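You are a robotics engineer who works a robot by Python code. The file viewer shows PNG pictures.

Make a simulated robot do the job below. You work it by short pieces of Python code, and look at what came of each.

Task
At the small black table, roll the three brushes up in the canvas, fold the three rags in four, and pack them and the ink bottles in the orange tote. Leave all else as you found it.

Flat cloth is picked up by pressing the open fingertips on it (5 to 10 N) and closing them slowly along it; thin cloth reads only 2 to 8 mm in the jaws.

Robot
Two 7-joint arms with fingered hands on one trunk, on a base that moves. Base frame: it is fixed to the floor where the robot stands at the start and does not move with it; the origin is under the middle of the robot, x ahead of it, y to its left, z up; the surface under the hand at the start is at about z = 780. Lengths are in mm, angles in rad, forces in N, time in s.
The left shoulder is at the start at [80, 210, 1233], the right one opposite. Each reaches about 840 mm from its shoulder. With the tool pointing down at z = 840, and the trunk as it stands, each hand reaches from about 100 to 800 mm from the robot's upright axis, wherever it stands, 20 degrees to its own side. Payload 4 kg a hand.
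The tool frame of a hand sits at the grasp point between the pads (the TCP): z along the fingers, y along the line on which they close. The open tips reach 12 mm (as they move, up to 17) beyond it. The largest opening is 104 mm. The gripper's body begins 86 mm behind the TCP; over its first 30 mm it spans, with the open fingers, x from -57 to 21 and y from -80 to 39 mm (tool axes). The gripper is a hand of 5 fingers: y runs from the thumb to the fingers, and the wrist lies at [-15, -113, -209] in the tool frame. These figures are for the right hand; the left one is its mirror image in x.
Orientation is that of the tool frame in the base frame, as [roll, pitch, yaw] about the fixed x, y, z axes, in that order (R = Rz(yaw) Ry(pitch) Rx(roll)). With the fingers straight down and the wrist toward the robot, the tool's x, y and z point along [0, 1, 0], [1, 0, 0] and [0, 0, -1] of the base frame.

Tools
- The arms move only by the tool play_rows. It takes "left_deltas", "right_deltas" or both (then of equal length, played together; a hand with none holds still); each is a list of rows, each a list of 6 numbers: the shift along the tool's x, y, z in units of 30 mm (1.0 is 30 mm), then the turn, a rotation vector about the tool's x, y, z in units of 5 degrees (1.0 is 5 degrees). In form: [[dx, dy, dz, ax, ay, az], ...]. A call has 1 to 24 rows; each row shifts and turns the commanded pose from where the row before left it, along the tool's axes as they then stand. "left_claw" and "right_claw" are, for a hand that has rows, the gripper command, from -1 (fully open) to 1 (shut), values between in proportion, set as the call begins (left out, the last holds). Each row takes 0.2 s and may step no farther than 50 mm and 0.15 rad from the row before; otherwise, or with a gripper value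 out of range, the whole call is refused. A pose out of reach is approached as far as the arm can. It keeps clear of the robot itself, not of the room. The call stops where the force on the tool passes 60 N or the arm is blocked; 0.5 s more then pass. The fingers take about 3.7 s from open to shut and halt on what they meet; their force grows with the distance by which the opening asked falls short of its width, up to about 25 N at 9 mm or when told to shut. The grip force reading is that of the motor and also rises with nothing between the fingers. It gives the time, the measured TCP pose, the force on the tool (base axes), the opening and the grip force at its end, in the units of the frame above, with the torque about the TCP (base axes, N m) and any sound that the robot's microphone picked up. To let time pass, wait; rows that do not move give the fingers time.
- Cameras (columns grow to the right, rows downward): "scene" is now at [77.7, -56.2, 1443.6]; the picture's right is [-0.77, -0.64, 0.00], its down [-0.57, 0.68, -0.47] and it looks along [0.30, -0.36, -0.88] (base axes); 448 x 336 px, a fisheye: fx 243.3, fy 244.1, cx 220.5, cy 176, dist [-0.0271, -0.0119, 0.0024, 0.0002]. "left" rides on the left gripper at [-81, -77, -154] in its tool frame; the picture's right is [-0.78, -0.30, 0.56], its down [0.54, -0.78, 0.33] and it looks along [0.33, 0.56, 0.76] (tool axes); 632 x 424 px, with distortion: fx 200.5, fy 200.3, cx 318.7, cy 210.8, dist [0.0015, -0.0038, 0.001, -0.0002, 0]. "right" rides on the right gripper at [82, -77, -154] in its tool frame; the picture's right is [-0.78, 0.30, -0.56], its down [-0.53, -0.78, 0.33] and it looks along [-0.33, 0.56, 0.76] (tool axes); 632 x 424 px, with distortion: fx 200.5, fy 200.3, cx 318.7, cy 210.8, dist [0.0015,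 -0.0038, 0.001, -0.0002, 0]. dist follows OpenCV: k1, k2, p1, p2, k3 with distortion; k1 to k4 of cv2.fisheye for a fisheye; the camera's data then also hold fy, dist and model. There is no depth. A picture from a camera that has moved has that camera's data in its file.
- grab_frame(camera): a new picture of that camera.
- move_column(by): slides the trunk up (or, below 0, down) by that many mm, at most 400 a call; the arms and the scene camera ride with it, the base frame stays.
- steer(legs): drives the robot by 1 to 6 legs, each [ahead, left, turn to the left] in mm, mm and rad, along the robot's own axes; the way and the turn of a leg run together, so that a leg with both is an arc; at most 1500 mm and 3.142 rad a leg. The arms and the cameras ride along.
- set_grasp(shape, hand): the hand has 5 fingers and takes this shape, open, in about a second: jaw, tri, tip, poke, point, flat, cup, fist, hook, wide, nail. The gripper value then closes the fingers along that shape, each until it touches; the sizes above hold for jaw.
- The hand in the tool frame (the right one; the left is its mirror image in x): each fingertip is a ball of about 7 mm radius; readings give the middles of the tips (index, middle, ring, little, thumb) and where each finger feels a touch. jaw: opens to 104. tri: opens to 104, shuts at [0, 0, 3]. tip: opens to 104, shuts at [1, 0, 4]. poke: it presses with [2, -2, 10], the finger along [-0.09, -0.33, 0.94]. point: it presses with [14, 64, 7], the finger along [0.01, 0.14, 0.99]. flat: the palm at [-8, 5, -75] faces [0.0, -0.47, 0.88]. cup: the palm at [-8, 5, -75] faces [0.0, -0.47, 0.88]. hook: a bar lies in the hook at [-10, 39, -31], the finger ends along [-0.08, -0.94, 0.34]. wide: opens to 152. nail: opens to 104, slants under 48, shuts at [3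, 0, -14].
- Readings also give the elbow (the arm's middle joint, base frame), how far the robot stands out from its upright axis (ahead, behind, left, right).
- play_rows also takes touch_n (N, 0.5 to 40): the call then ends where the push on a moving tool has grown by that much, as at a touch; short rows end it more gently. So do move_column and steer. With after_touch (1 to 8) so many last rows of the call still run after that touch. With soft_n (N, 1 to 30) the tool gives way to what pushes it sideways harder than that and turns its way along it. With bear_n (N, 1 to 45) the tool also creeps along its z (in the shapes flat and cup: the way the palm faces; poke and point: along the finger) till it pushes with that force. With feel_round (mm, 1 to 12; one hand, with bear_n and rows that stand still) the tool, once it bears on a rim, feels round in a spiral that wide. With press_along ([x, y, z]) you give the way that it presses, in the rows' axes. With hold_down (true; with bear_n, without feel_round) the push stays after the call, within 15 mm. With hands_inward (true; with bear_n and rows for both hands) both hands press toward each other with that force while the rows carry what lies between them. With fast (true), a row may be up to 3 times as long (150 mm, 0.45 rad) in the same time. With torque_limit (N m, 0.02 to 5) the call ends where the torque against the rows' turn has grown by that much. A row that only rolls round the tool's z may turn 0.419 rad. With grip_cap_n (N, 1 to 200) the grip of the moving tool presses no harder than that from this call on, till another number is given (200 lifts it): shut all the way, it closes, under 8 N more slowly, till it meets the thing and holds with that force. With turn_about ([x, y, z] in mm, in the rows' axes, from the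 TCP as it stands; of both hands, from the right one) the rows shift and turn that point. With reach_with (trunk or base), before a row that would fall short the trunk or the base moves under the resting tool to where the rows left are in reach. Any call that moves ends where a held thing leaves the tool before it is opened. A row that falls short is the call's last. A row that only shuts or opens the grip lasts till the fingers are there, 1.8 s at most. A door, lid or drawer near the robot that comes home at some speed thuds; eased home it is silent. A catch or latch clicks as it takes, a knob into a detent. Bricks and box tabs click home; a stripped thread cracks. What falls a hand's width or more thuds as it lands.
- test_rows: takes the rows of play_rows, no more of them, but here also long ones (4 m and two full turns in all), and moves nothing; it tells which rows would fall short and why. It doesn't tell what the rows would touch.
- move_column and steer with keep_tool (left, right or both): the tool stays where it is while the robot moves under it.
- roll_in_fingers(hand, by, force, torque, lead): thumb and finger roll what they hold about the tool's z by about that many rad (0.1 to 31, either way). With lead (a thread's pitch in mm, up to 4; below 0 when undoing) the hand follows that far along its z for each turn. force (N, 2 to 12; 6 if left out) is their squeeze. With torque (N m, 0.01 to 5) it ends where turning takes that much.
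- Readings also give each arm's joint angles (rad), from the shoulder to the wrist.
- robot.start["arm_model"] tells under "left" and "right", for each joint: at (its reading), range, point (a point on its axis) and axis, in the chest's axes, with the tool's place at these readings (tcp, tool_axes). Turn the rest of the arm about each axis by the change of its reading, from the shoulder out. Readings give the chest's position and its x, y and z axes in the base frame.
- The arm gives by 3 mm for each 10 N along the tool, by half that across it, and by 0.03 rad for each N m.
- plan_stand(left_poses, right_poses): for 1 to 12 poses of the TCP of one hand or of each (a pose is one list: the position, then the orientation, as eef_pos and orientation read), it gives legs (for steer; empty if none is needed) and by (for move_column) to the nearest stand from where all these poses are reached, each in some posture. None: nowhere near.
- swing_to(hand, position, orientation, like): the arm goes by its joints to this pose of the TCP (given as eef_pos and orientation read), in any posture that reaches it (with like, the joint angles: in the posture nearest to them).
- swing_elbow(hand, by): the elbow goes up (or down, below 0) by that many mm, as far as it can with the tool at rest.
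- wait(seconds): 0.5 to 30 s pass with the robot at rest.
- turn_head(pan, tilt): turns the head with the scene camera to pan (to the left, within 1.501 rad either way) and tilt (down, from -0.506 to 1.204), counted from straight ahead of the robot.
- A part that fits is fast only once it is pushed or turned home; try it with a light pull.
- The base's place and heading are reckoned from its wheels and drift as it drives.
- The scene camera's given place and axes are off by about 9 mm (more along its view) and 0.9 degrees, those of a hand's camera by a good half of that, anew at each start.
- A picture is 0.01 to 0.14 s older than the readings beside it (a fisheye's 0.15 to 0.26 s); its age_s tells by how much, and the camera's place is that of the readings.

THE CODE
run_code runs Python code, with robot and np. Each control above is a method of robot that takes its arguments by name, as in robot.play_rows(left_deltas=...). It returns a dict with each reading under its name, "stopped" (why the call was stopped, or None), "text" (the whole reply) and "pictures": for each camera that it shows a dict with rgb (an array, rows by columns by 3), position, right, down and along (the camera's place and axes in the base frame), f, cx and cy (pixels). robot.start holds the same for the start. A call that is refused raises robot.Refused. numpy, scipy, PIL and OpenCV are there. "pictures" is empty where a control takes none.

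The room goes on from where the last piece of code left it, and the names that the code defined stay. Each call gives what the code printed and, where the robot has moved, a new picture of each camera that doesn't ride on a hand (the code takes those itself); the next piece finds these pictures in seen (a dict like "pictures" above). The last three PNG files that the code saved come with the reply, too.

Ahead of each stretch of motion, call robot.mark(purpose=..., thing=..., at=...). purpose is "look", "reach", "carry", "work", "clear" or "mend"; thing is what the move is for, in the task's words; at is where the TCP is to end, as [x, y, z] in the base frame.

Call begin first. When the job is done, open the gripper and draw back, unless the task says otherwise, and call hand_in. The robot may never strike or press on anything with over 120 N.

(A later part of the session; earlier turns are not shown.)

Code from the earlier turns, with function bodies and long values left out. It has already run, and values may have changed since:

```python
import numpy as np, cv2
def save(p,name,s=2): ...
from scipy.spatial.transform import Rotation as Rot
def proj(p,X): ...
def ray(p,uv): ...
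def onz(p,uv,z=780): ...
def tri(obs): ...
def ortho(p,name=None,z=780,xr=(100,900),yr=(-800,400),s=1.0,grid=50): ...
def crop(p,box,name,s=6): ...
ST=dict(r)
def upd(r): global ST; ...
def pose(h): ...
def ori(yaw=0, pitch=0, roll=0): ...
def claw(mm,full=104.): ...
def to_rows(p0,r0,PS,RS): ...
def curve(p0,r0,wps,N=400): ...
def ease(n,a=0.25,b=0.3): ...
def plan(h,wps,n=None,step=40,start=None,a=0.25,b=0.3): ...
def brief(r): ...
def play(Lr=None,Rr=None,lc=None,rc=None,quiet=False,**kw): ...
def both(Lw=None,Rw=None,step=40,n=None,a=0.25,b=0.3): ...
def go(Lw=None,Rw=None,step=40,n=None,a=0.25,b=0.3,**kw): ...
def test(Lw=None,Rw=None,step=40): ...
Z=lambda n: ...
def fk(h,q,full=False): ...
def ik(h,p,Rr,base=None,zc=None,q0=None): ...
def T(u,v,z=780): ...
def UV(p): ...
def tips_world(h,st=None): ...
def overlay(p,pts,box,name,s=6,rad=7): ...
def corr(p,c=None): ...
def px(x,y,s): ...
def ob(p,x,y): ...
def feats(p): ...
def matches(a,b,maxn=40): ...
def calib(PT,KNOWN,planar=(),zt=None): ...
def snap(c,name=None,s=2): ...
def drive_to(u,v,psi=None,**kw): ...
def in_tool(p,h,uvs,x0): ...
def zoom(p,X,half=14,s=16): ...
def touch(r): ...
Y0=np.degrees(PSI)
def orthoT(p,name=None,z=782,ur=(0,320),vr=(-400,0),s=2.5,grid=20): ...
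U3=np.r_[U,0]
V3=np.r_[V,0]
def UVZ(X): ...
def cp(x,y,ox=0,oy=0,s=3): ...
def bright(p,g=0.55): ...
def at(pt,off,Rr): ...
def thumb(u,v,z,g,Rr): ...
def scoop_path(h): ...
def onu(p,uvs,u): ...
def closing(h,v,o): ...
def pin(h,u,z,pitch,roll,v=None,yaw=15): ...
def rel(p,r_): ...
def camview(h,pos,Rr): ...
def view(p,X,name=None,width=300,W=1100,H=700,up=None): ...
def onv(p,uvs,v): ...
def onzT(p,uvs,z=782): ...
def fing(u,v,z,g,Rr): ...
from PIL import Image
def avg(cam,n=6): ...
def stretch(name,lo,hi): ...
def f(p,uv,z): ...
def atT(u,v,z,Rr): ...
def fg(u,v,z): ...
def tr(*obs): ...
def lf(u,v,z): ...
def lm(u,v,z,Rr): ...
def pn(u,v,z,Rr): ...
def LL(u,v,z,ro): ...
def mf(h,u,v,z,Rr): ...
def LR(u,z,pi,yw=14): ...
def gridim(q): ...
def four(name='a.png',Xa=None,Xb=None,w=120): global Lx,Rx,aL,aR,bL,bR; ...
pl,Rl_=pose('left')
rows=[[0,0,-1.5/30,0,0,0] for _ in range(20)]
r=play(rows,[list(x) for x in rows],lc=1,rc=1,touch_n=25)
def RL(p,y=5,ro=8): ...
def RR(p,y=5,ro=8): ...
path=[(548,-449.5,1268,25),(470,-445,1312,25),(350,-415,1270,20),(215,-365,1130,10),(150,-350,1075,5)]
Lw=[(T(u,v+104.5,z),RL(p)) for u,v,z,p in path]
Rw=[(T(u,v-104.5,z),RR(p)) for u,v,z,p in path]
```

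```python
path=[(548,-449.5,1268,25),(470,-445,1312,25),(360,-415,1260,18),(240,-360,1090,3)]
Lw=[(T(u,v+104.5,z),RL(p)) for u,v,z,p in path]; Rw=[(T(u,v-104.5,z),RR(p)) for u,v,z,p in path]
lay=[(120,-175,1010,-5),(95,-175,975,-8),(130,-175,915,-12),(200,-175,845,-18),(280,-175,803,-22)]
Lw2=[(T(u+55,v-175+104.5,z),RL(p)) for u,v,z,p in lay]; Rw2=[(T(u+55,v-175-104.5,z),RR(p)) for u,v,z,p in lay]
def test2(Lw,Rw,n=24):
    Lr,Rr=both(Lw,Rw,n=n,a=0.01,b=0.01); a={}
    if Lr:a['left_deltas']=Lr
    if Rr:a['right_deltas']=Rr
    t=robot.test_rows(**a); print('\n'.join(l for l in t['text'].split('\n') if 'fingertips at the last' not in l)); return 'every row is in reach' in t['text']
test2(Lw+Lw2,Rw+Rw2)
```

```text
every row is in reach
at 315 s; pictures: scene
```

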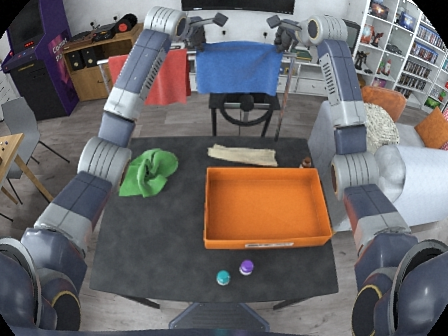

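```python
robot.mark(purpose='carry',thing='blue rag',at=[float(x) for x in Lw[-1][0]])
r=go(Lw,Rw,n=24,a=0.3,b=0.3,lc=1,rc=1,grip_cap_n=14)
for h in ('left','right'): print(np.round(ST[h+'_fingertips'],1), r.get(h+'_touch'))
S84=avg('scene',4); L84=avg('left',3); R84=avg('right',3)
Image.fromarray(S84['rgb']).resize((1344,1008),Image.LANCZOS).save('s.png')
Image.fromarray(np.hstack([L84['rgb'],R84['rgb']])).save('a.png')
```

```text
t=320.6 stopped=None
 left [601.7, -132.8, 1090.0] [3.091, 0.136, 1.382] F[0.4, 0.8, 0.2] gap 0.0 gf 13.8 q[0.871, 1.23, -1.073, 2.262, 0.991, -1.733, 1.033] el[464.9, 181.0, 1123.0]
 right [579.9, -339.8, 1091.6] [3.096, -0.143, 1.553] F[-1.2, -2.0, 0.5] gap 0.0 gf 13.8 q[0.641, 1.381, -1.171, 2.215, 0.969, -1.737, 1.314] el[442.0, -655.0, 1168.0]
  # left joints allow a turn about the tool's z of: [4.014, -1.745]
  # right joints allow a turn about the tool's z of: [1.745, -4.014]
 base [181.7, -229.8, -0.097] chest z 1232.1
[[ -4.2   3.8   4.5]
 [ 11.6   0.1   3.8]
 [ 26.9   3.4  -1. ]
 [ 41.7   1.7 -12.3]
 [ -0.1 -12.2   3.6]] None
[[  8.3   3.    3.9]
 [-10.2   5.    5.3]
 [-28.9   0.6  -1.1]
 [-41.9   0.6 -12.3]
 [ -0.4 -10.8   2.5]] None
at 321 s; pictures: scene, s.png, a.png
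```

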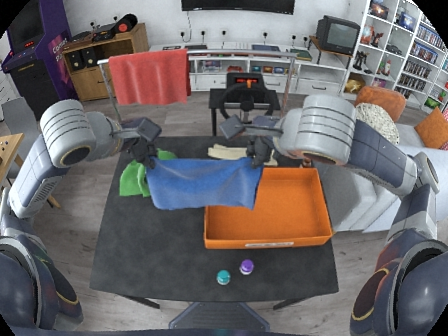

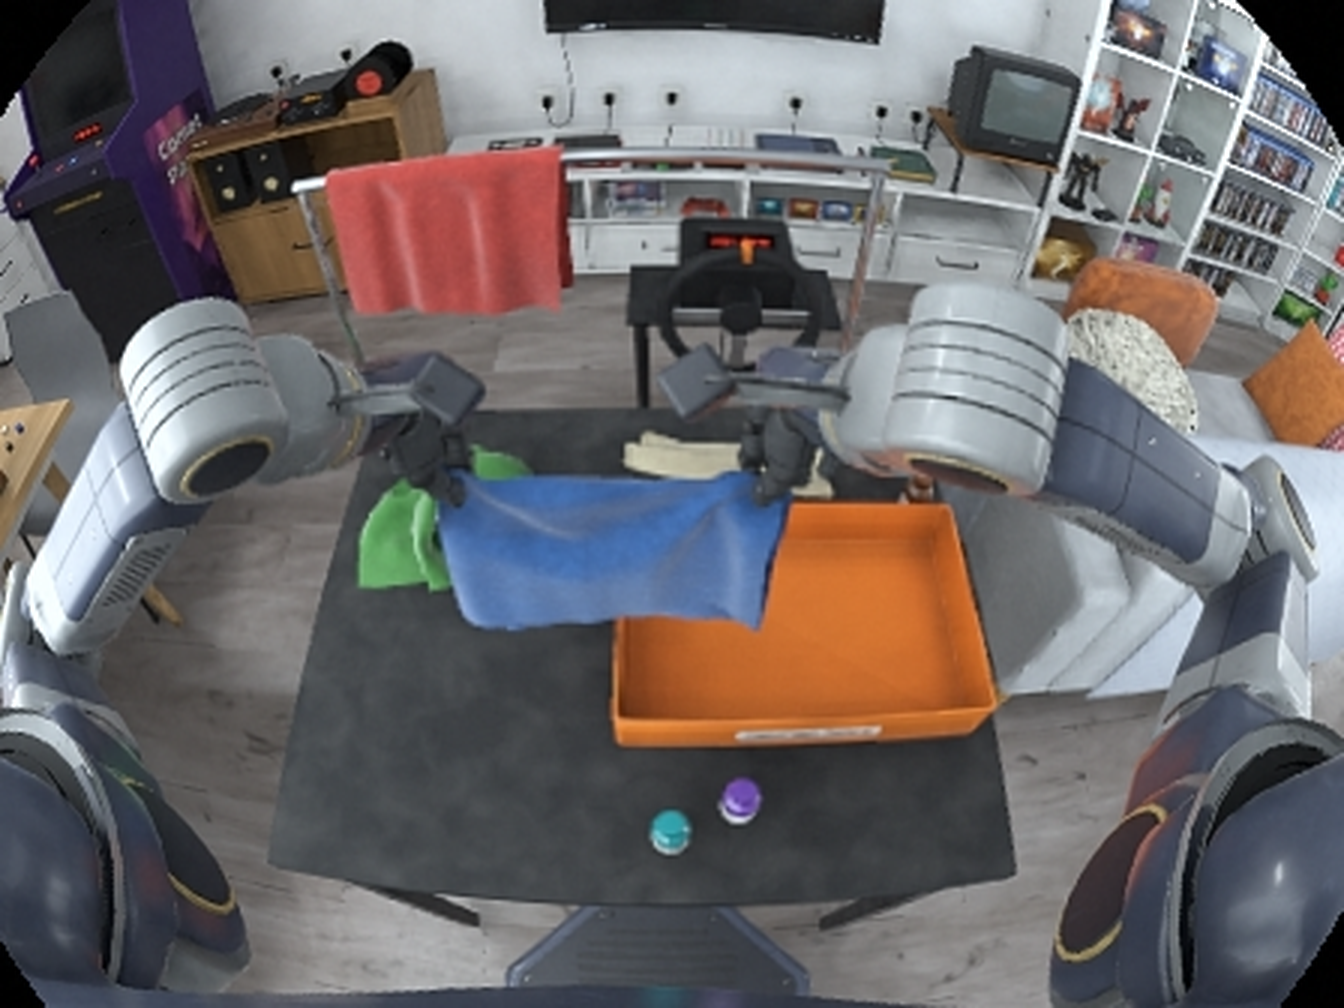

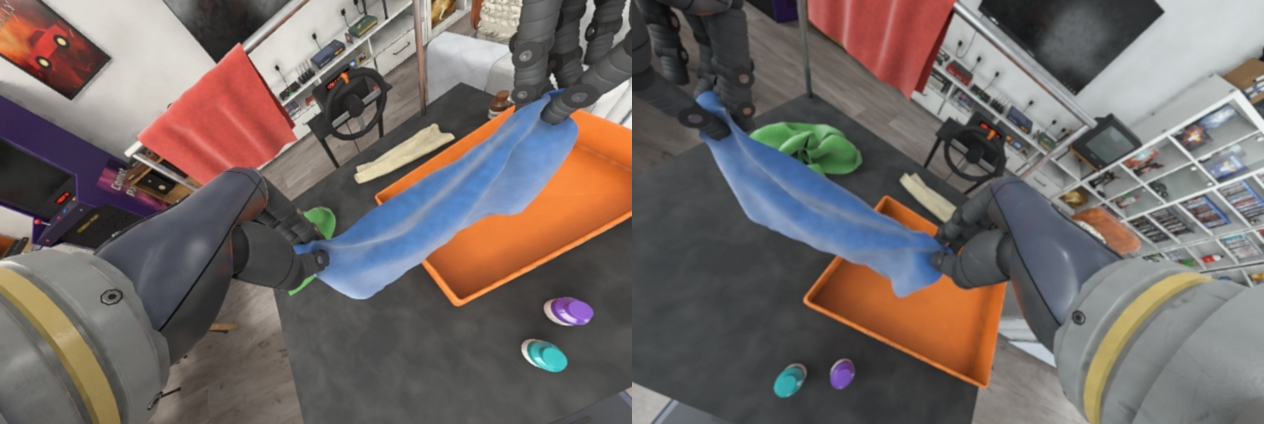

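```python
robot.mark(purpose='carry',thing='blue rag',at=[float(x) for x in T(185,-80,1090)])
r=drive_to(-232,-217)
S85=avg('scene',4); L85=avg('left',3); R85=avg('right',3)
for h in ('left','right'): print(np.round(UVZ(pose(h)[0]),1))
X=(pose('left')[0]+pose('right')[0])/2-[0,0,100]
a=view(S85,X,'a.png',width=400,W=1000,H=700)
b=view(L85,X,None,width=400,W=700,H=600); c=view(R85,X,None,width=400,W=700,H=600)
Image.fromarray(np.hstack([gridim(b),gridim(c)])).save('b.png')
orthoT(S85,'c.png',z=780,ur=(-40,640),vr=(-780,40),s=1.3,grid=40);
```

```text
t=323.1 stopped=None
 left [553.9, 50.3, 1090.0] [3.091, 0.138, 1.384] F[0.6, 1.0, -1.7] gap 0.0 gf 13.8 q[0.871, 1.23, -1.073, 2.262, 0.991, -1.733, 1.033] el[416.0, 364.0, 1123.1]
 right [532.6, -156.9, 1091.8] [3.096, -0.143, 1.556] F[-0.9, -1.6, 0.1] gap 0.0 gf 14.4 q[0.639, 1.381, -1.171, 2.213, 0.969, -1.737, 1.316] el[396.0, -473.0, 1168.0]
 base [131.7, -45.8, -0.094] chest z 1232.1
[ 173.9  -77.7 1090. ]
[ 173.4 -286.  1091.8]
at 325 s; pictures: scene, a.png, b.png, c.png
```

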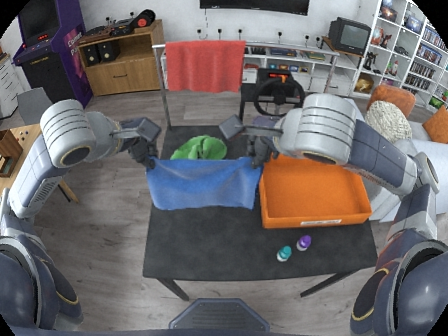

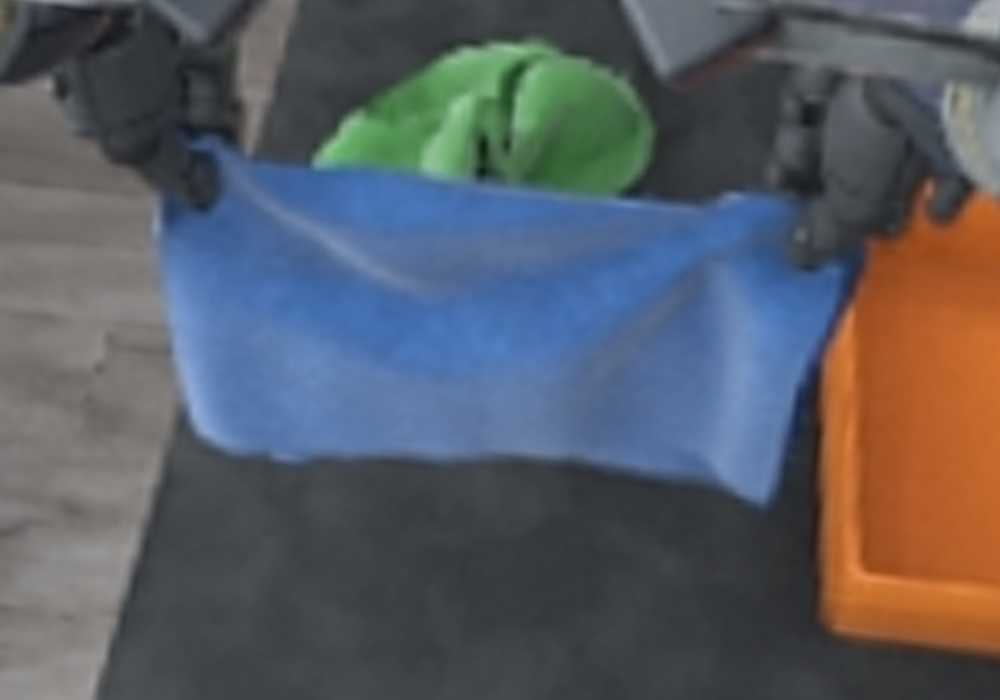

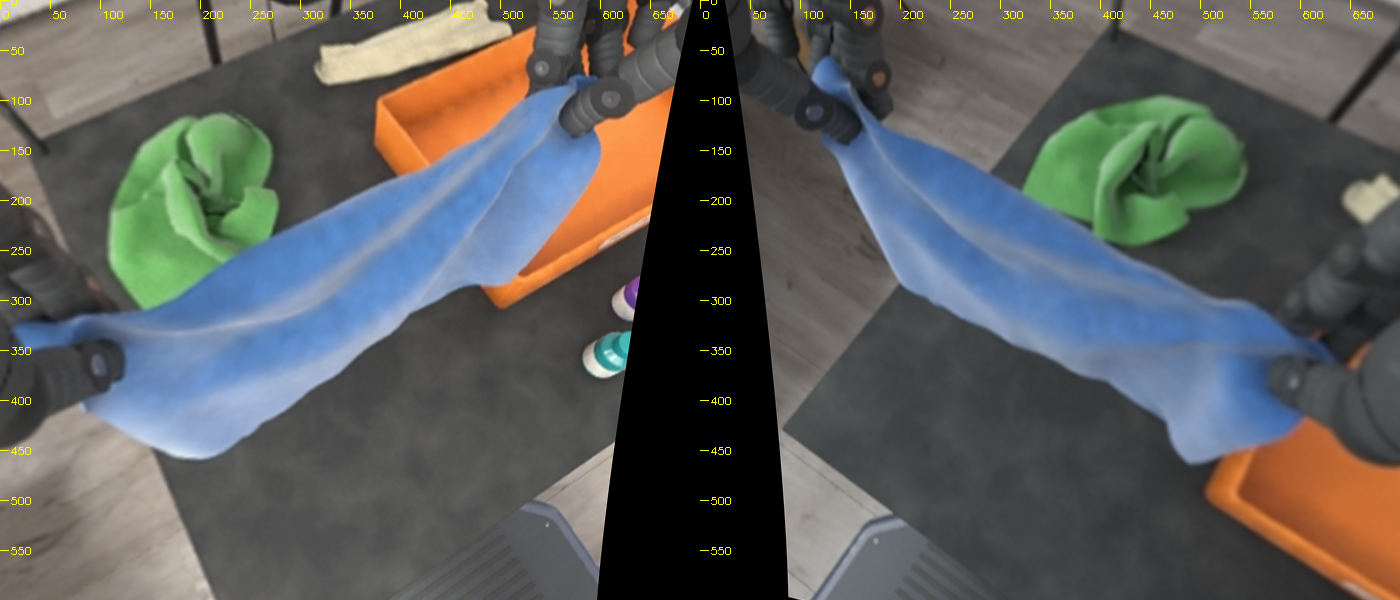

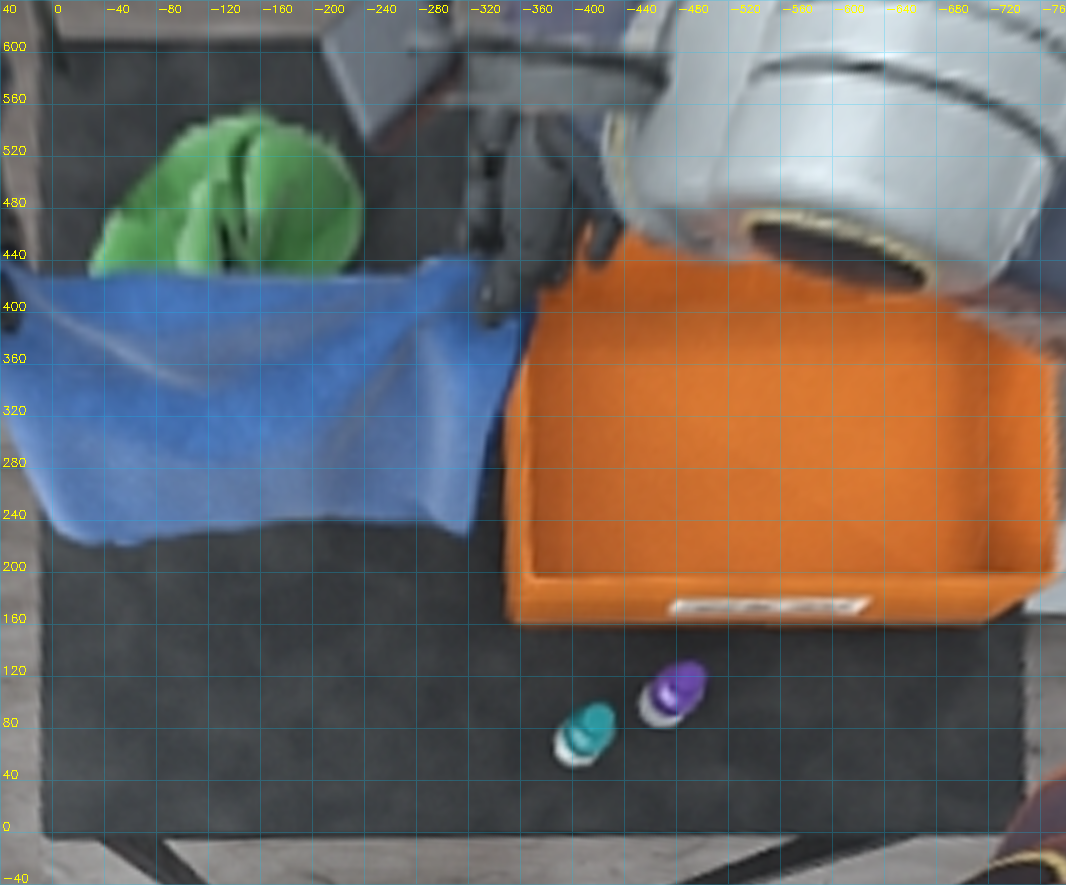

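```python
print(tr((a,(768,503)),(c,(490,461))))
print(tr((a,(225,452)),(b,(195,458))))
lay=[(105,-168,1030,-4),(58,-162,988,-9),(88,-160,956,-12),(176,-160,878,-17),(266,-160,801,-22)]
Lw=[(T(u,v+104.5,z),RL(p)) for u,v,z,p in lay]; Rw=[(T(u,v-104.5,z),RR(p)) for u,v,z,p in lay]
test2(Lw,Rw)
```

```text
(array([ 150. , -299.3,  932.9]), ([0.9, 0.9],))
(array([157.7, -54.7, 904.2]), ([3.9, 3.9],))
left hand would fall short: row 8 (row 8: the arm would meet the robot's body; short by 16.0 mm and 0.017 rad; another posture of the arm reaches the last pose; with reach_with the robot looks for a place from which the rows are in reach)
at 325 s; pictures: scene
```

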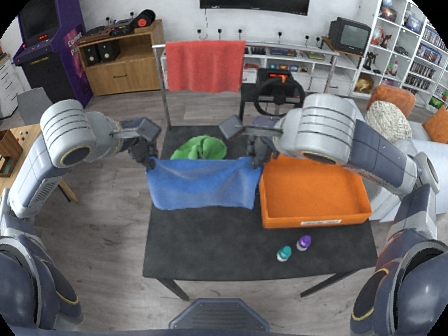

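```python
lay=[(112,-170,1025,-7),(72,-163,976,-13),(102,-161,944,-15),(186,-160,872,-19),(270,-160,801,-22)]
Lw=[(T(u,v+104.5,z),RL(p)) for u,v,z,p in lay]; Rw=[(T(u,v-104.5,z),RR(p)) for u,v,z,p in lay]
if test2(Lw,Rw):
    robot.mark(purpose='work',thing='blue rag',at=[float(x) for x in Lw[-1][0]])
    r=go(Lw,Rw,n=22,a=0.15,b=0.25)
    S86=avg('scene',4); L86=avg('left',3); R86=avg('right',3)
    orthoT(S86,'c.png',z=785,ur=(0,400),vr=(-380,20),s=2.2,grid=20)
    X=T(200,-160,790)
    b=view(L86,X,None,width=400,W=700,H=600); c=view(R86,X,None,width=400,W=700,H=600)
    Image.fromarray(np.hstack([gridim(b),gridim(c)])).save('b.png')
```

```text
every row is in reach
t=330.2 stopped=None
 left [652.3, 62.4, 800.6] [-2.759, 0.139, 1.382] F[-2.0, 0.3, 0.0] gap 0.0 gf 14.0 q[0.738, 0.901, -1.466, 1.316, 0.897, -1.196, 0.492] el[405.0, 311.0, 1045.0]
 right [630.4, -145.8, 800.6] [-2.761, -0.14, 1.557] F[-0.9, 0.3, 1.2] gap 0.0 gf 13.7 q[0.452, 1.025, -1.597, 1.267, 0.946, -1.11, 0.841] el[399.0, -414.0, 1077.0]
  # left joints allow a turn about the tool's z of: [1.571, -1.92]
  # right joints allow a turn about the tool's z of: [1.571, -1.571]
 base [131.7, -45.9, -0.096] chest z 1232.5
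at 330 s; pictures: scene, c.png, b.png
```

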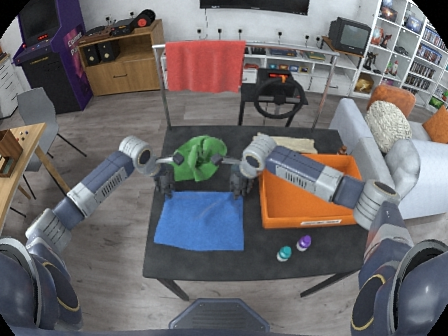

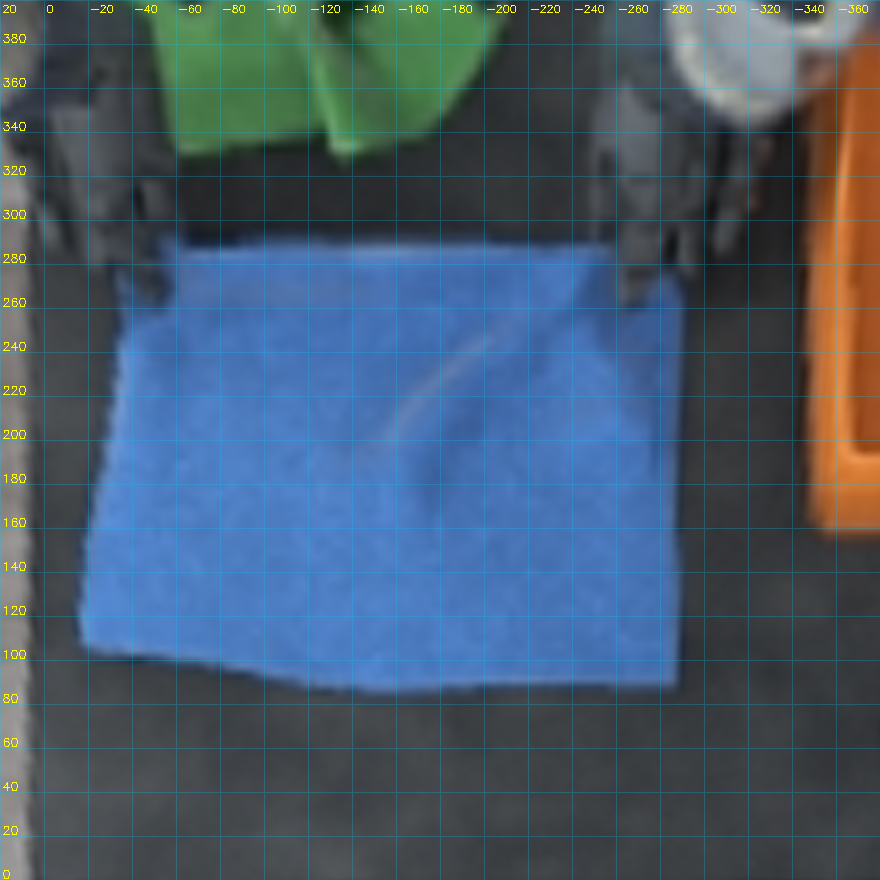

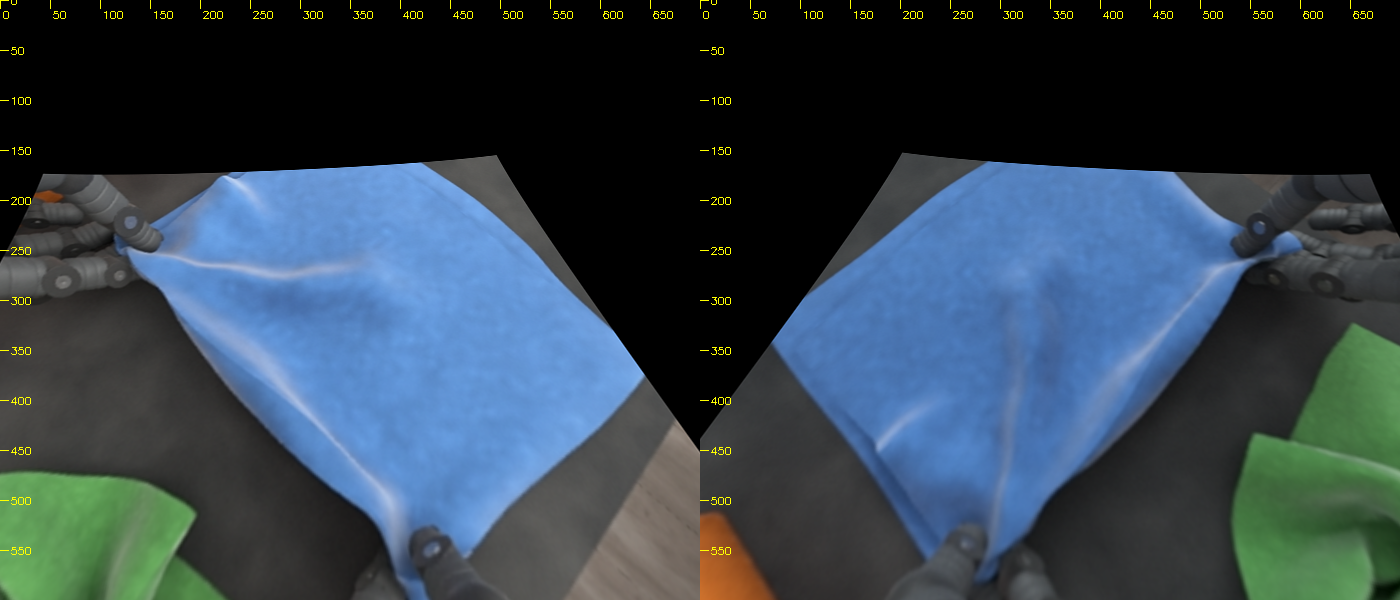

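```python
def FL(p=0): return ori(Y0-90,0,0) if p==0 else Rot.from_rotvec(U3*np.radians(p))*ori(Y0-90,0,0)
def FR(p=0): return ori(Y0+90,0,0) if p==0 else Rot.from_rotvec(U3*np.radians(p))*ori(Y0+90,0,0)
print(FL(20).apply([0,0,1])@V3, FR(20).apply([0,0,1])@V3)
Lw1=[(T(276,-55.5,804),RL(-20)),(T(300,-55.5,806),RL(-16))]; Rw1=[(T(276,-264.5,804),RR(-20)),(T(300,-264.5,806),RR(-16))]
Lw2=[(T(300,-58,845),RL(-12,14,7)),(T(280,-95,880),RL(-4,55,3)),(T(252,-155,860),FL())]
Rw2=[(T(290,-264,845),RR(-12,14,7)),(T(195,-235,880),RR(-4,55,3)),(T(122,-155,860),FR())]
test2(Lw1+Lw2,Rw1+Rw2)
```

```text
0.3420201433256687 0.3420201433256687
every row is in reach
at 330 s; pictures: scene
```

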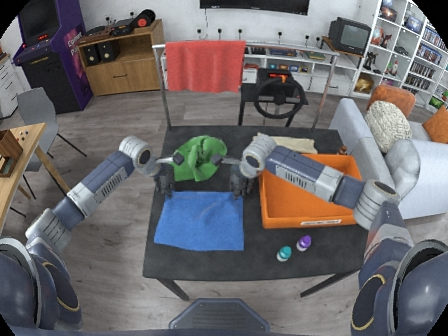

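```python
robot.mark(purpose='clear',thing='blue rag',at=[float(x) for x in Lw2[0][0]])
go([Lw1[0]],[Rw1[0]],n=5,lc=claw(40),rc=claw(40),quiet=True)
r=go([Lw1[1],Lw2[0]],[Rw1[1],Rw2[0]],n=8)
S87=avg('scene',4); L87=avg('left',3); R87=avg('right',3)
orthoT(S87,'c.png',z=785,ur=(40,360),vr=(-340,20),s=2.4,grid=20)
i1=orthoT(L87,None,z=785,ur=(40,360),vr=(-340,20),s=1.9,grid=20); i2=orthoT(R87,None,z=785,ur=(40,360),vr=(-340,20),s=1.9,grid=20)
Image.fromarray(np.hstack([i1,i2])).save('b.png')
```

```text
t=333.8 stopped=None
 left [681.4, 57.3, 845.2] [-2.937, 0.125, 1.221] F[-0.7, 0.5, -1.7] gap 39.6 gf 0.1 q[0.775, 0.956, -1.443, 1.41, 0.904, -1.122, 0.374] el[406.0, 324.0, 1056.0]
 right [650.6, -147.4, 845.0] [-2.938, -0.123, 1.71] F[0.0, 1.7, -1.5] gap 40.0 gf 0.1 q[0.518, 1.086, -1.602, 1.41, 0.876, -1.058, 0.785] el[396.0, -432.0, 1092.0]
  # left joints allow a turn about the tool's z of: [1.571, -2.269]
  # right joints allow a turn about the tool's z of: [2.094, -1.745]
 base [131.7, -45.9, -0.096] chest z 1231.4
at 334 s; pictures: scene, c.png, b.png
```

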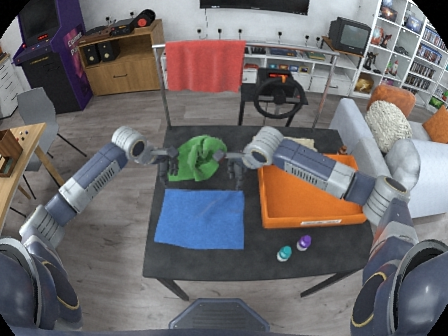

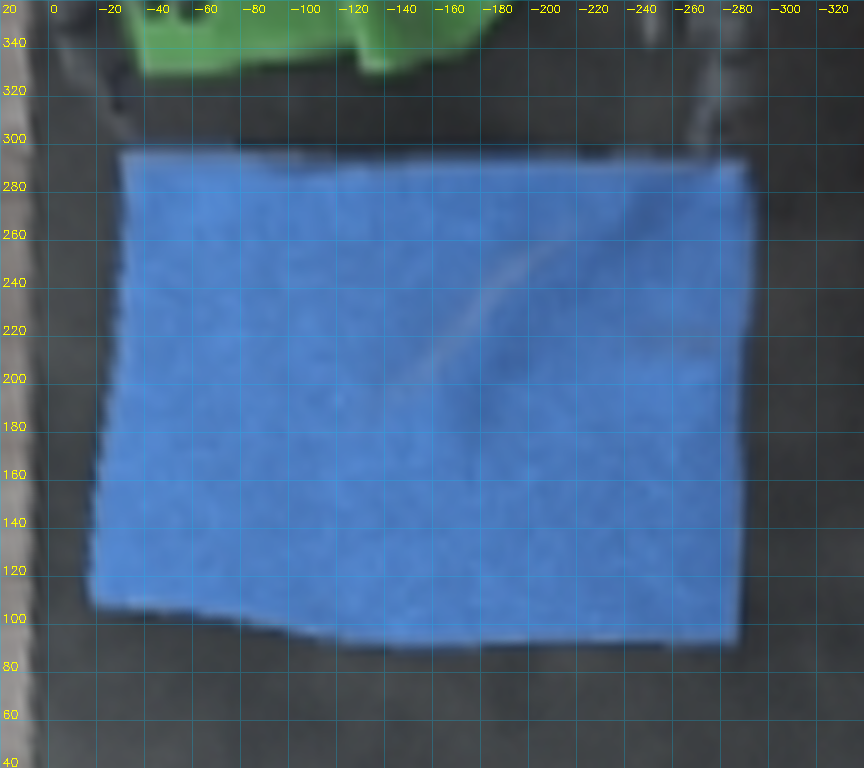

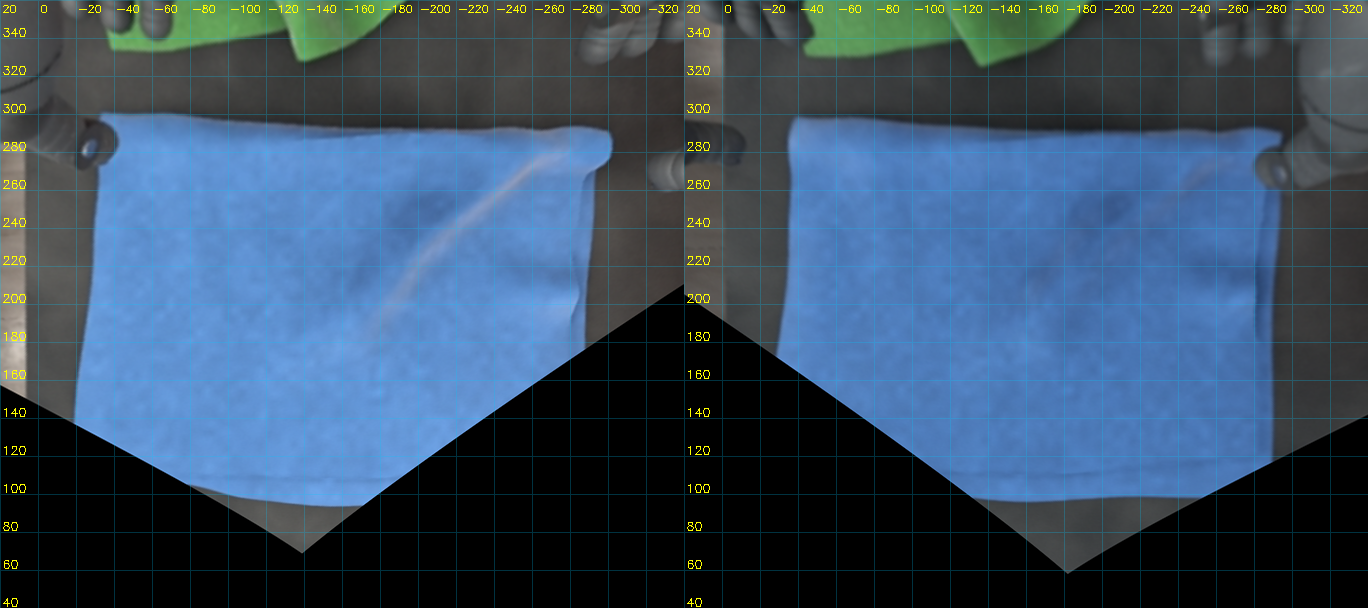

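```python
Lw=[(T(285,-100,868),RL(-4,55,3)),(T(258,-160,822),FL())]
Rw=[(T(200,-225,868),RR(-4,55,3)),(T(130,-154,822),FR())]
if test2(Lw,Rw):
    robot.mark(purpose='reach',thing='blue rag',at=[float(x) for x in Lw[-1][0]])
    r=go(Lw,Rw,n=16,lc=claw(46),rc=claw(46))
    S88=avg('scene',4); L88=avg('left',3); R88=avg('right',3)
    Image.fromarray(np.hstack([L88['rgb'],R88['rgb']])).save('a.png')
    i1=orthoT(L88,None,z=785,ur=(40,360),vr=(-340,20),s=1.9,grid=20); i2=orthoT(R88,None,z=785,ur=(40,360),vr=(-340,20),s=1.9,grid=20)
    Image.fromarray(np.hstack([i1,i2])).save('b.png')
    for h in ('left','right'): print(np.round([UVZ(t) for t in tips_world(h)],1))
```

```text
every row is in reach
t=337.4 stopped=None
 left [629.5, -39.9, 821.7] [-3.138, -0.003, -0.098] F[1.0, 1.4, -0.1] gap 45.0 gf 0.1 q[0.555, 0.942, -1.426, 1.189, 1.506, -1.117, -1.119] el[437.0, 280.0, 1054.0]
 right [501.9, -21.0, 822.7] [3.14, -0.003, 3.046] F[-0.6, -1.9, 1.4] gap 45.6 gf 0.1 q[0.443, 1.056, -1.838, 1.583, 1.306, -0.735, -0.438] el[407.0, -415.0, 1090.0]
  # left joints allow a turn about the tool's z of: [1.92, -1.571]
  # right joints allow a turn about the tool's z of: [2.269, -1.571]
 base [131.7, -45.9, -0.096] chest z 1233.1
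[[ 252.5 -190.   818.2]
 [ 269.7 -190.3  818.2]
 [ 285.2 -189.9  822.3]
 [ 300.9 -192.5  834. ]
 [ 258.4 -128.4  818.7]]
[[ 123.2 -123.5  817.9]
 [ 140.3 -123.4  819.4]
 [ 155.7 -123.8  822.7]
 [ 172.2 -121.7  834.4]
 [ 129.3 -185.1  819.5]]
at 337 s; pictures: scene, a.png, b.png
```

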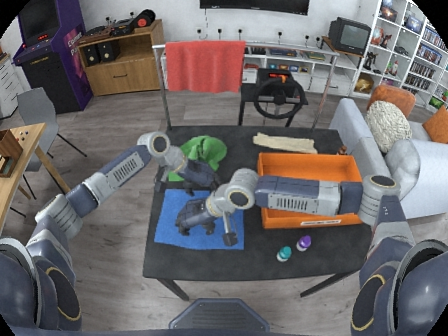

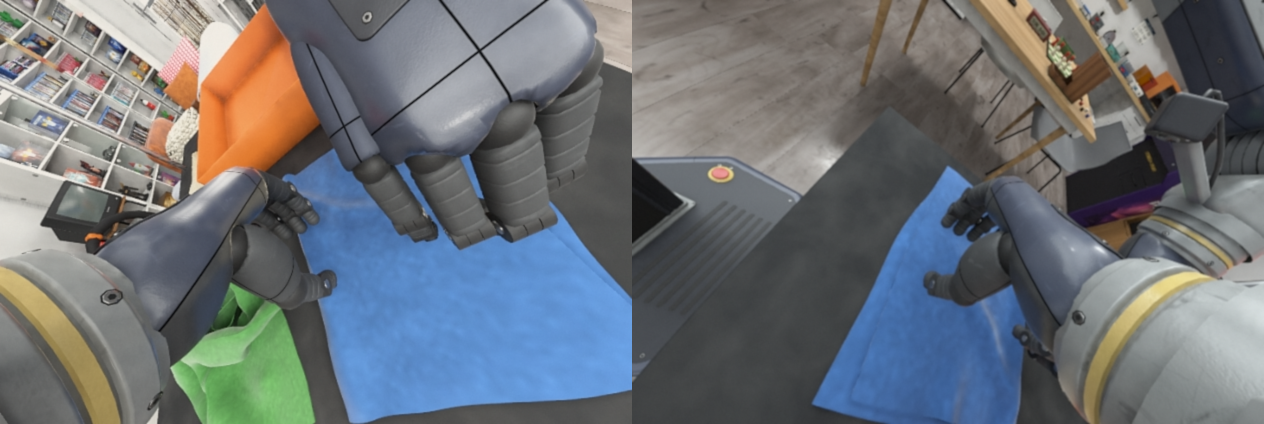

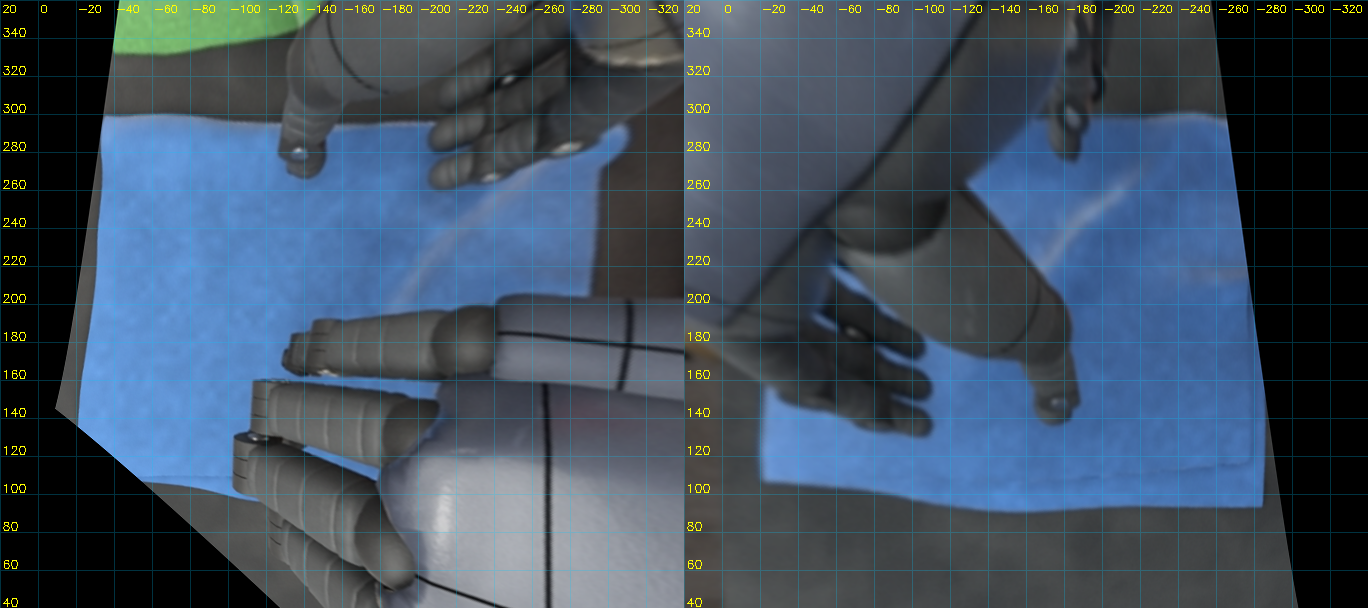

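```python
Lw=[(T(257,-160,797),FL())]; Rw=[(T(129,-153,797),FR())]
robot.mark(purpose='reach',thing='blue rag',at=[float(x) for x in Lw[-1][0]])
go(Lw,Rw,n=3,quiet=True)
r=play(Z(4),Z(4),bear_n=7,hold_down=True)
for h in ('left','right'): print(np.round([UVZ(t) for t in tips_world(h)],1), r.get(h+'_touch'))
```

```text
t=339.7 stopped=None
 left [628.8, -40.7, 793.4] [3.136, 0.002, -0.1] F[-0.9, 1.5, 7.7] gap 46.5 gf 0.1 q[0.531, 0.892, -1.417, 1.108, 1.506, -1.089, -1.197] el[431.0, 271.0, 1043.0]
 right [501.4, -20.3, 793.3] [3.14, 0.0, 3.04] F[-0.9, -0.7, 4.8] gap 45.9 gf 0.1 q[0.436, 0.995, -1.868, 1.515, 1.279, -0.689, -0.48] el[401.0, -409.0, 1075.0]
  # left_mean force: [-0.63, 1.33, 4.33]
  # left_still pressing with: 7
  # right_mean force: [-0.87, 0.07, 2.59]
  # right_still pressing with: 7
  # left joints allow a turn about the tool's z of: [1.396, -1.571]
  # right joints allow a turn about the tool's z of: [2.618, -1.571]
 base [131.7, -45.9, -0.096] chest z 1233.2
[[ 251.8 -190.9  790.2]
 [ 267.4 -191.4  790.1]
 [ 284.5 -190.8  794.1]
 [ 300.2 -193.3  805.8]
 [ 257.9 -129.3  790.1]] None
[[ 122.8 -122.9  788.4]
 [ 139.9 -122.8  790. ]
 [ 155.3 -123.3  793.3]
 [ 171.8 -121.3  805.2]
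 [ 128.6 -184.5  790.1]] None
at 340 s; pictures: scene
```

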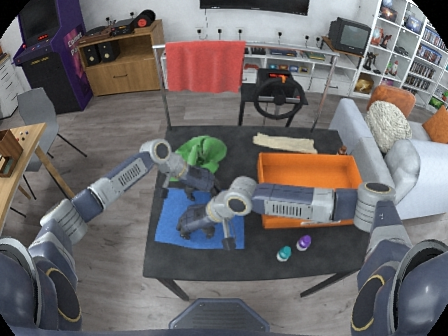

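```python
robot.mark(purpose='work',thing='blue rag',at=[float(x) for x in pose('left')[0]])
r=play(Z(10),Z(10),lc=1,rc=1,bear_n=7)
for h in ('left','right'): print(np.round(ST[h+'_fingertips'],1), r.get(h+'_touch'))
L89=avg('left',3); R89=avg('right',3)
b=view(L89,pose('left')[0],None,width=200,W=700,H=600); c=view(R89,pose('right')[0],None,width=200,W=700,H=600)
Image.fromarray(np.hstack([gridim(b),gridim(c)])).save('b.png')
Image.fromarray(np.hstack([L89['rgb'],R89['rgb']])).save('a.png')
```

```text
t=344.1 stopped=None
 left [628.6, -39.9, 794.5] [3.138, 0.002, -0.101] F[-0.7, 1.5, 7.1] gap 0.0 gf 14.0 q[0.531, 0.895, -1.415, 1.108, 1.506, -1.093, -1.196] el[432.0, 271.0, 1043.0]
 right [501.7, -20.3, 795.0] [3.14, 0.004, 3.04] F[-0.8, 0.4, 7.4] gap 0.0 gf 14.4 q[0.438, 0.997, -1.864, 1.518, 1.278, -0.693, -0.48] el[401.0, -409.0, 1075.0]
  # left_mean force: [-0.72, 1.51, 6.64]
  # right_mean force: [-0.64, 0.56, 7.07]
  # left joints allow a turn about the tool's z of: [1.396, -1.571]
  # right joints allow a turn about the tool's z of: [2.618, -1.571]
 base [131.7, -45.9, -0.096] chest z 1233.1
[[ -5.9   4.9   5.4]
 [ 11.    3.    3.9]
 [ 28.2   0.1  -0.1]
 [ 43.4   1.8 -11.5]
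 [ -1.3 -11.1   4.2]] None
[[  6.9   2.4   4.5]
 [-11.2   1.8   3.7]
 [-27.1   0.5   0.2]
 [-42.6   2.3 -11.7]
 [ -0.7 -12.3   4.6]] None
at 344 s; pictures: scene, b.png, a.png
```

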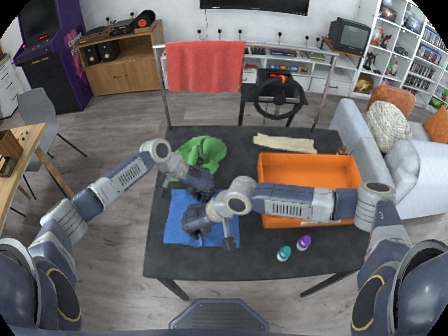

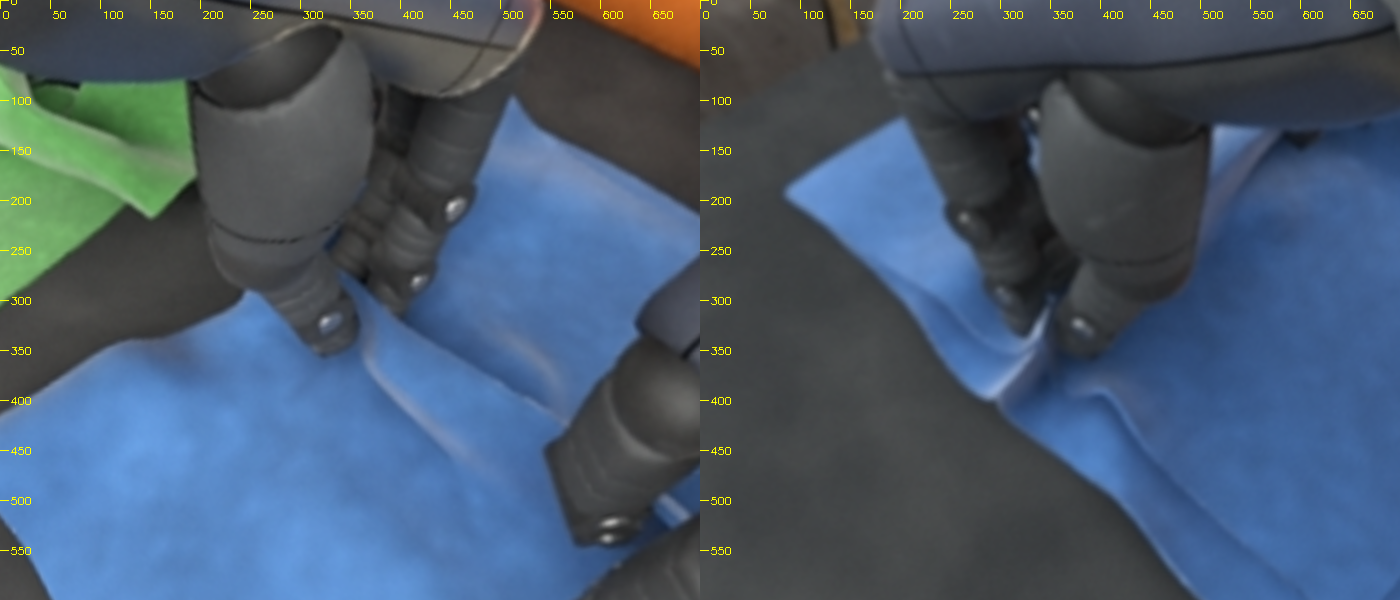

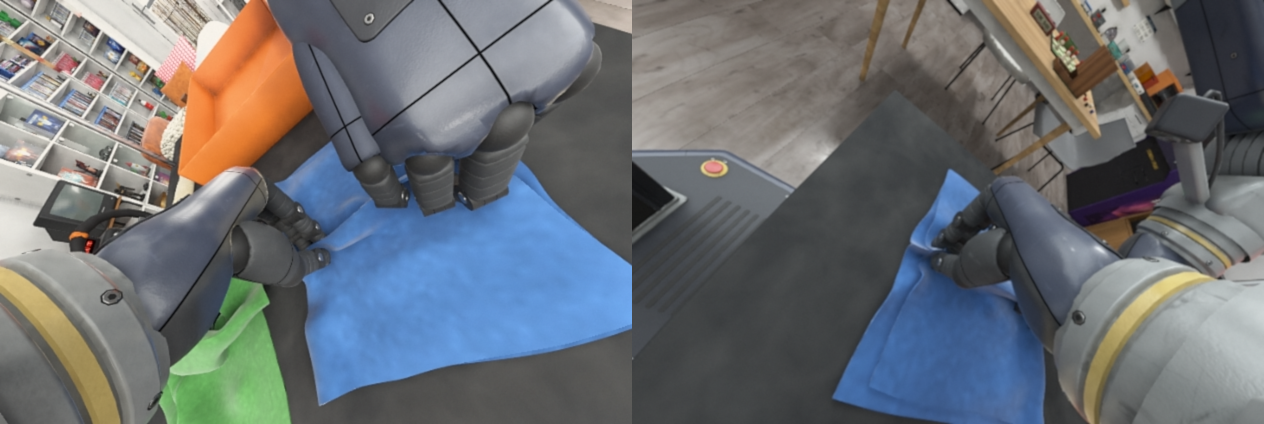

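```python
def two(path,du=128,dv=-6):
    Lw=[(T(u+du,v+dv/2,z),FL(p)) for u,v,z,p in path]; Rw=[(T(u,v-dv/2,z),FR(p)) for u,v,z,p in path]
    return Lw,Rw
p1=[(129,-156.5,850,0),(124,-162,915,0),(90,-225,945,0),(48,-322,938,-3)]
p2=[(45,-322,918,-5),(45,-295,893,-8),(45,-240,846,-14),(45,-186,805,-20)]
Lw,Rw=two(p1[:2]); Lb,Rb=two(p1[2:],dv=0); Lw+=Lb; Rw+=Rb
Lc,Rc=two(p2,dv=0)
if test2(Lw+Lc,Rw+Rc):
    robot.mark(purpose='work',thing='blue rag',at=[float(x) for x in Lw[-1][0]])
    r=go(Lw,Rw,n=18,a=0.35,b=0.3)
    for h in ('left','right'): print(np.round(ST[h+'_fingertips'],1))
    S90=avg('scene',4); L90=avg('left',3); R90=avg('right',3)
    X=(pose('left')[0]+pose('right')[0])/2-[0,0,60]
    a=view(S90,X,'c.png',width=400,W=900,H=700)
    Image.fromarray(np.hstack([L90['rgb'],R90['rgb']])).save('a.png')
    b=view(R90,pose('right')[0]-[0,0,50],'b.png',width=260,W=800,H=700)
```

```text
every row is in reach
t=348.8 stopped=None
 left [531.7, -193.2, 933.3] [3.091, 0.003, -0.103] F[0.2, 0.9, 0.1] gap 0.0 gf 14.0 q[0.257, 1.075, -1.379, 1.513, 1.354, -1.077, -0.464] el[485.0, 217.0, 1086.0]
 right [404.2, -180.7, 935.0] [-3.086, -0.004, 3.042] F[0.8, 0.4, 0.6] gap 0.0 gf 13.8 q[1.157, 1.316, -1.847, 2.217, 1.501, -0.993, -0.557] el[264.0, -546.0, 1162.0]
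  # left joints allow a turn about the tool's z of: [2.443, -1.745]
  # right joints allow a turn about the tool's z of: [1.745, -1.571]
 base [131.7, -45.9, -0.096] chest z 1231.9
[[ -5.9   4.9   5.4]
 [ 11.4   4.2   3.9]
 [ 28.2   0.1  -0.1]
 [ 43.4   1.8 -11.5]
 [ -0.4  -9.4   4.7]]
[[  6.9   0.7   5.1]
 [-11.4   0.9   3.9]
 [-27.4  -0.8   0.4]
 [-42.6   2.3 -11.7]
 [ -0.7 -12.5   4.2]]
at 349 s; pictures: scene, c.png, a.png, b.png
```

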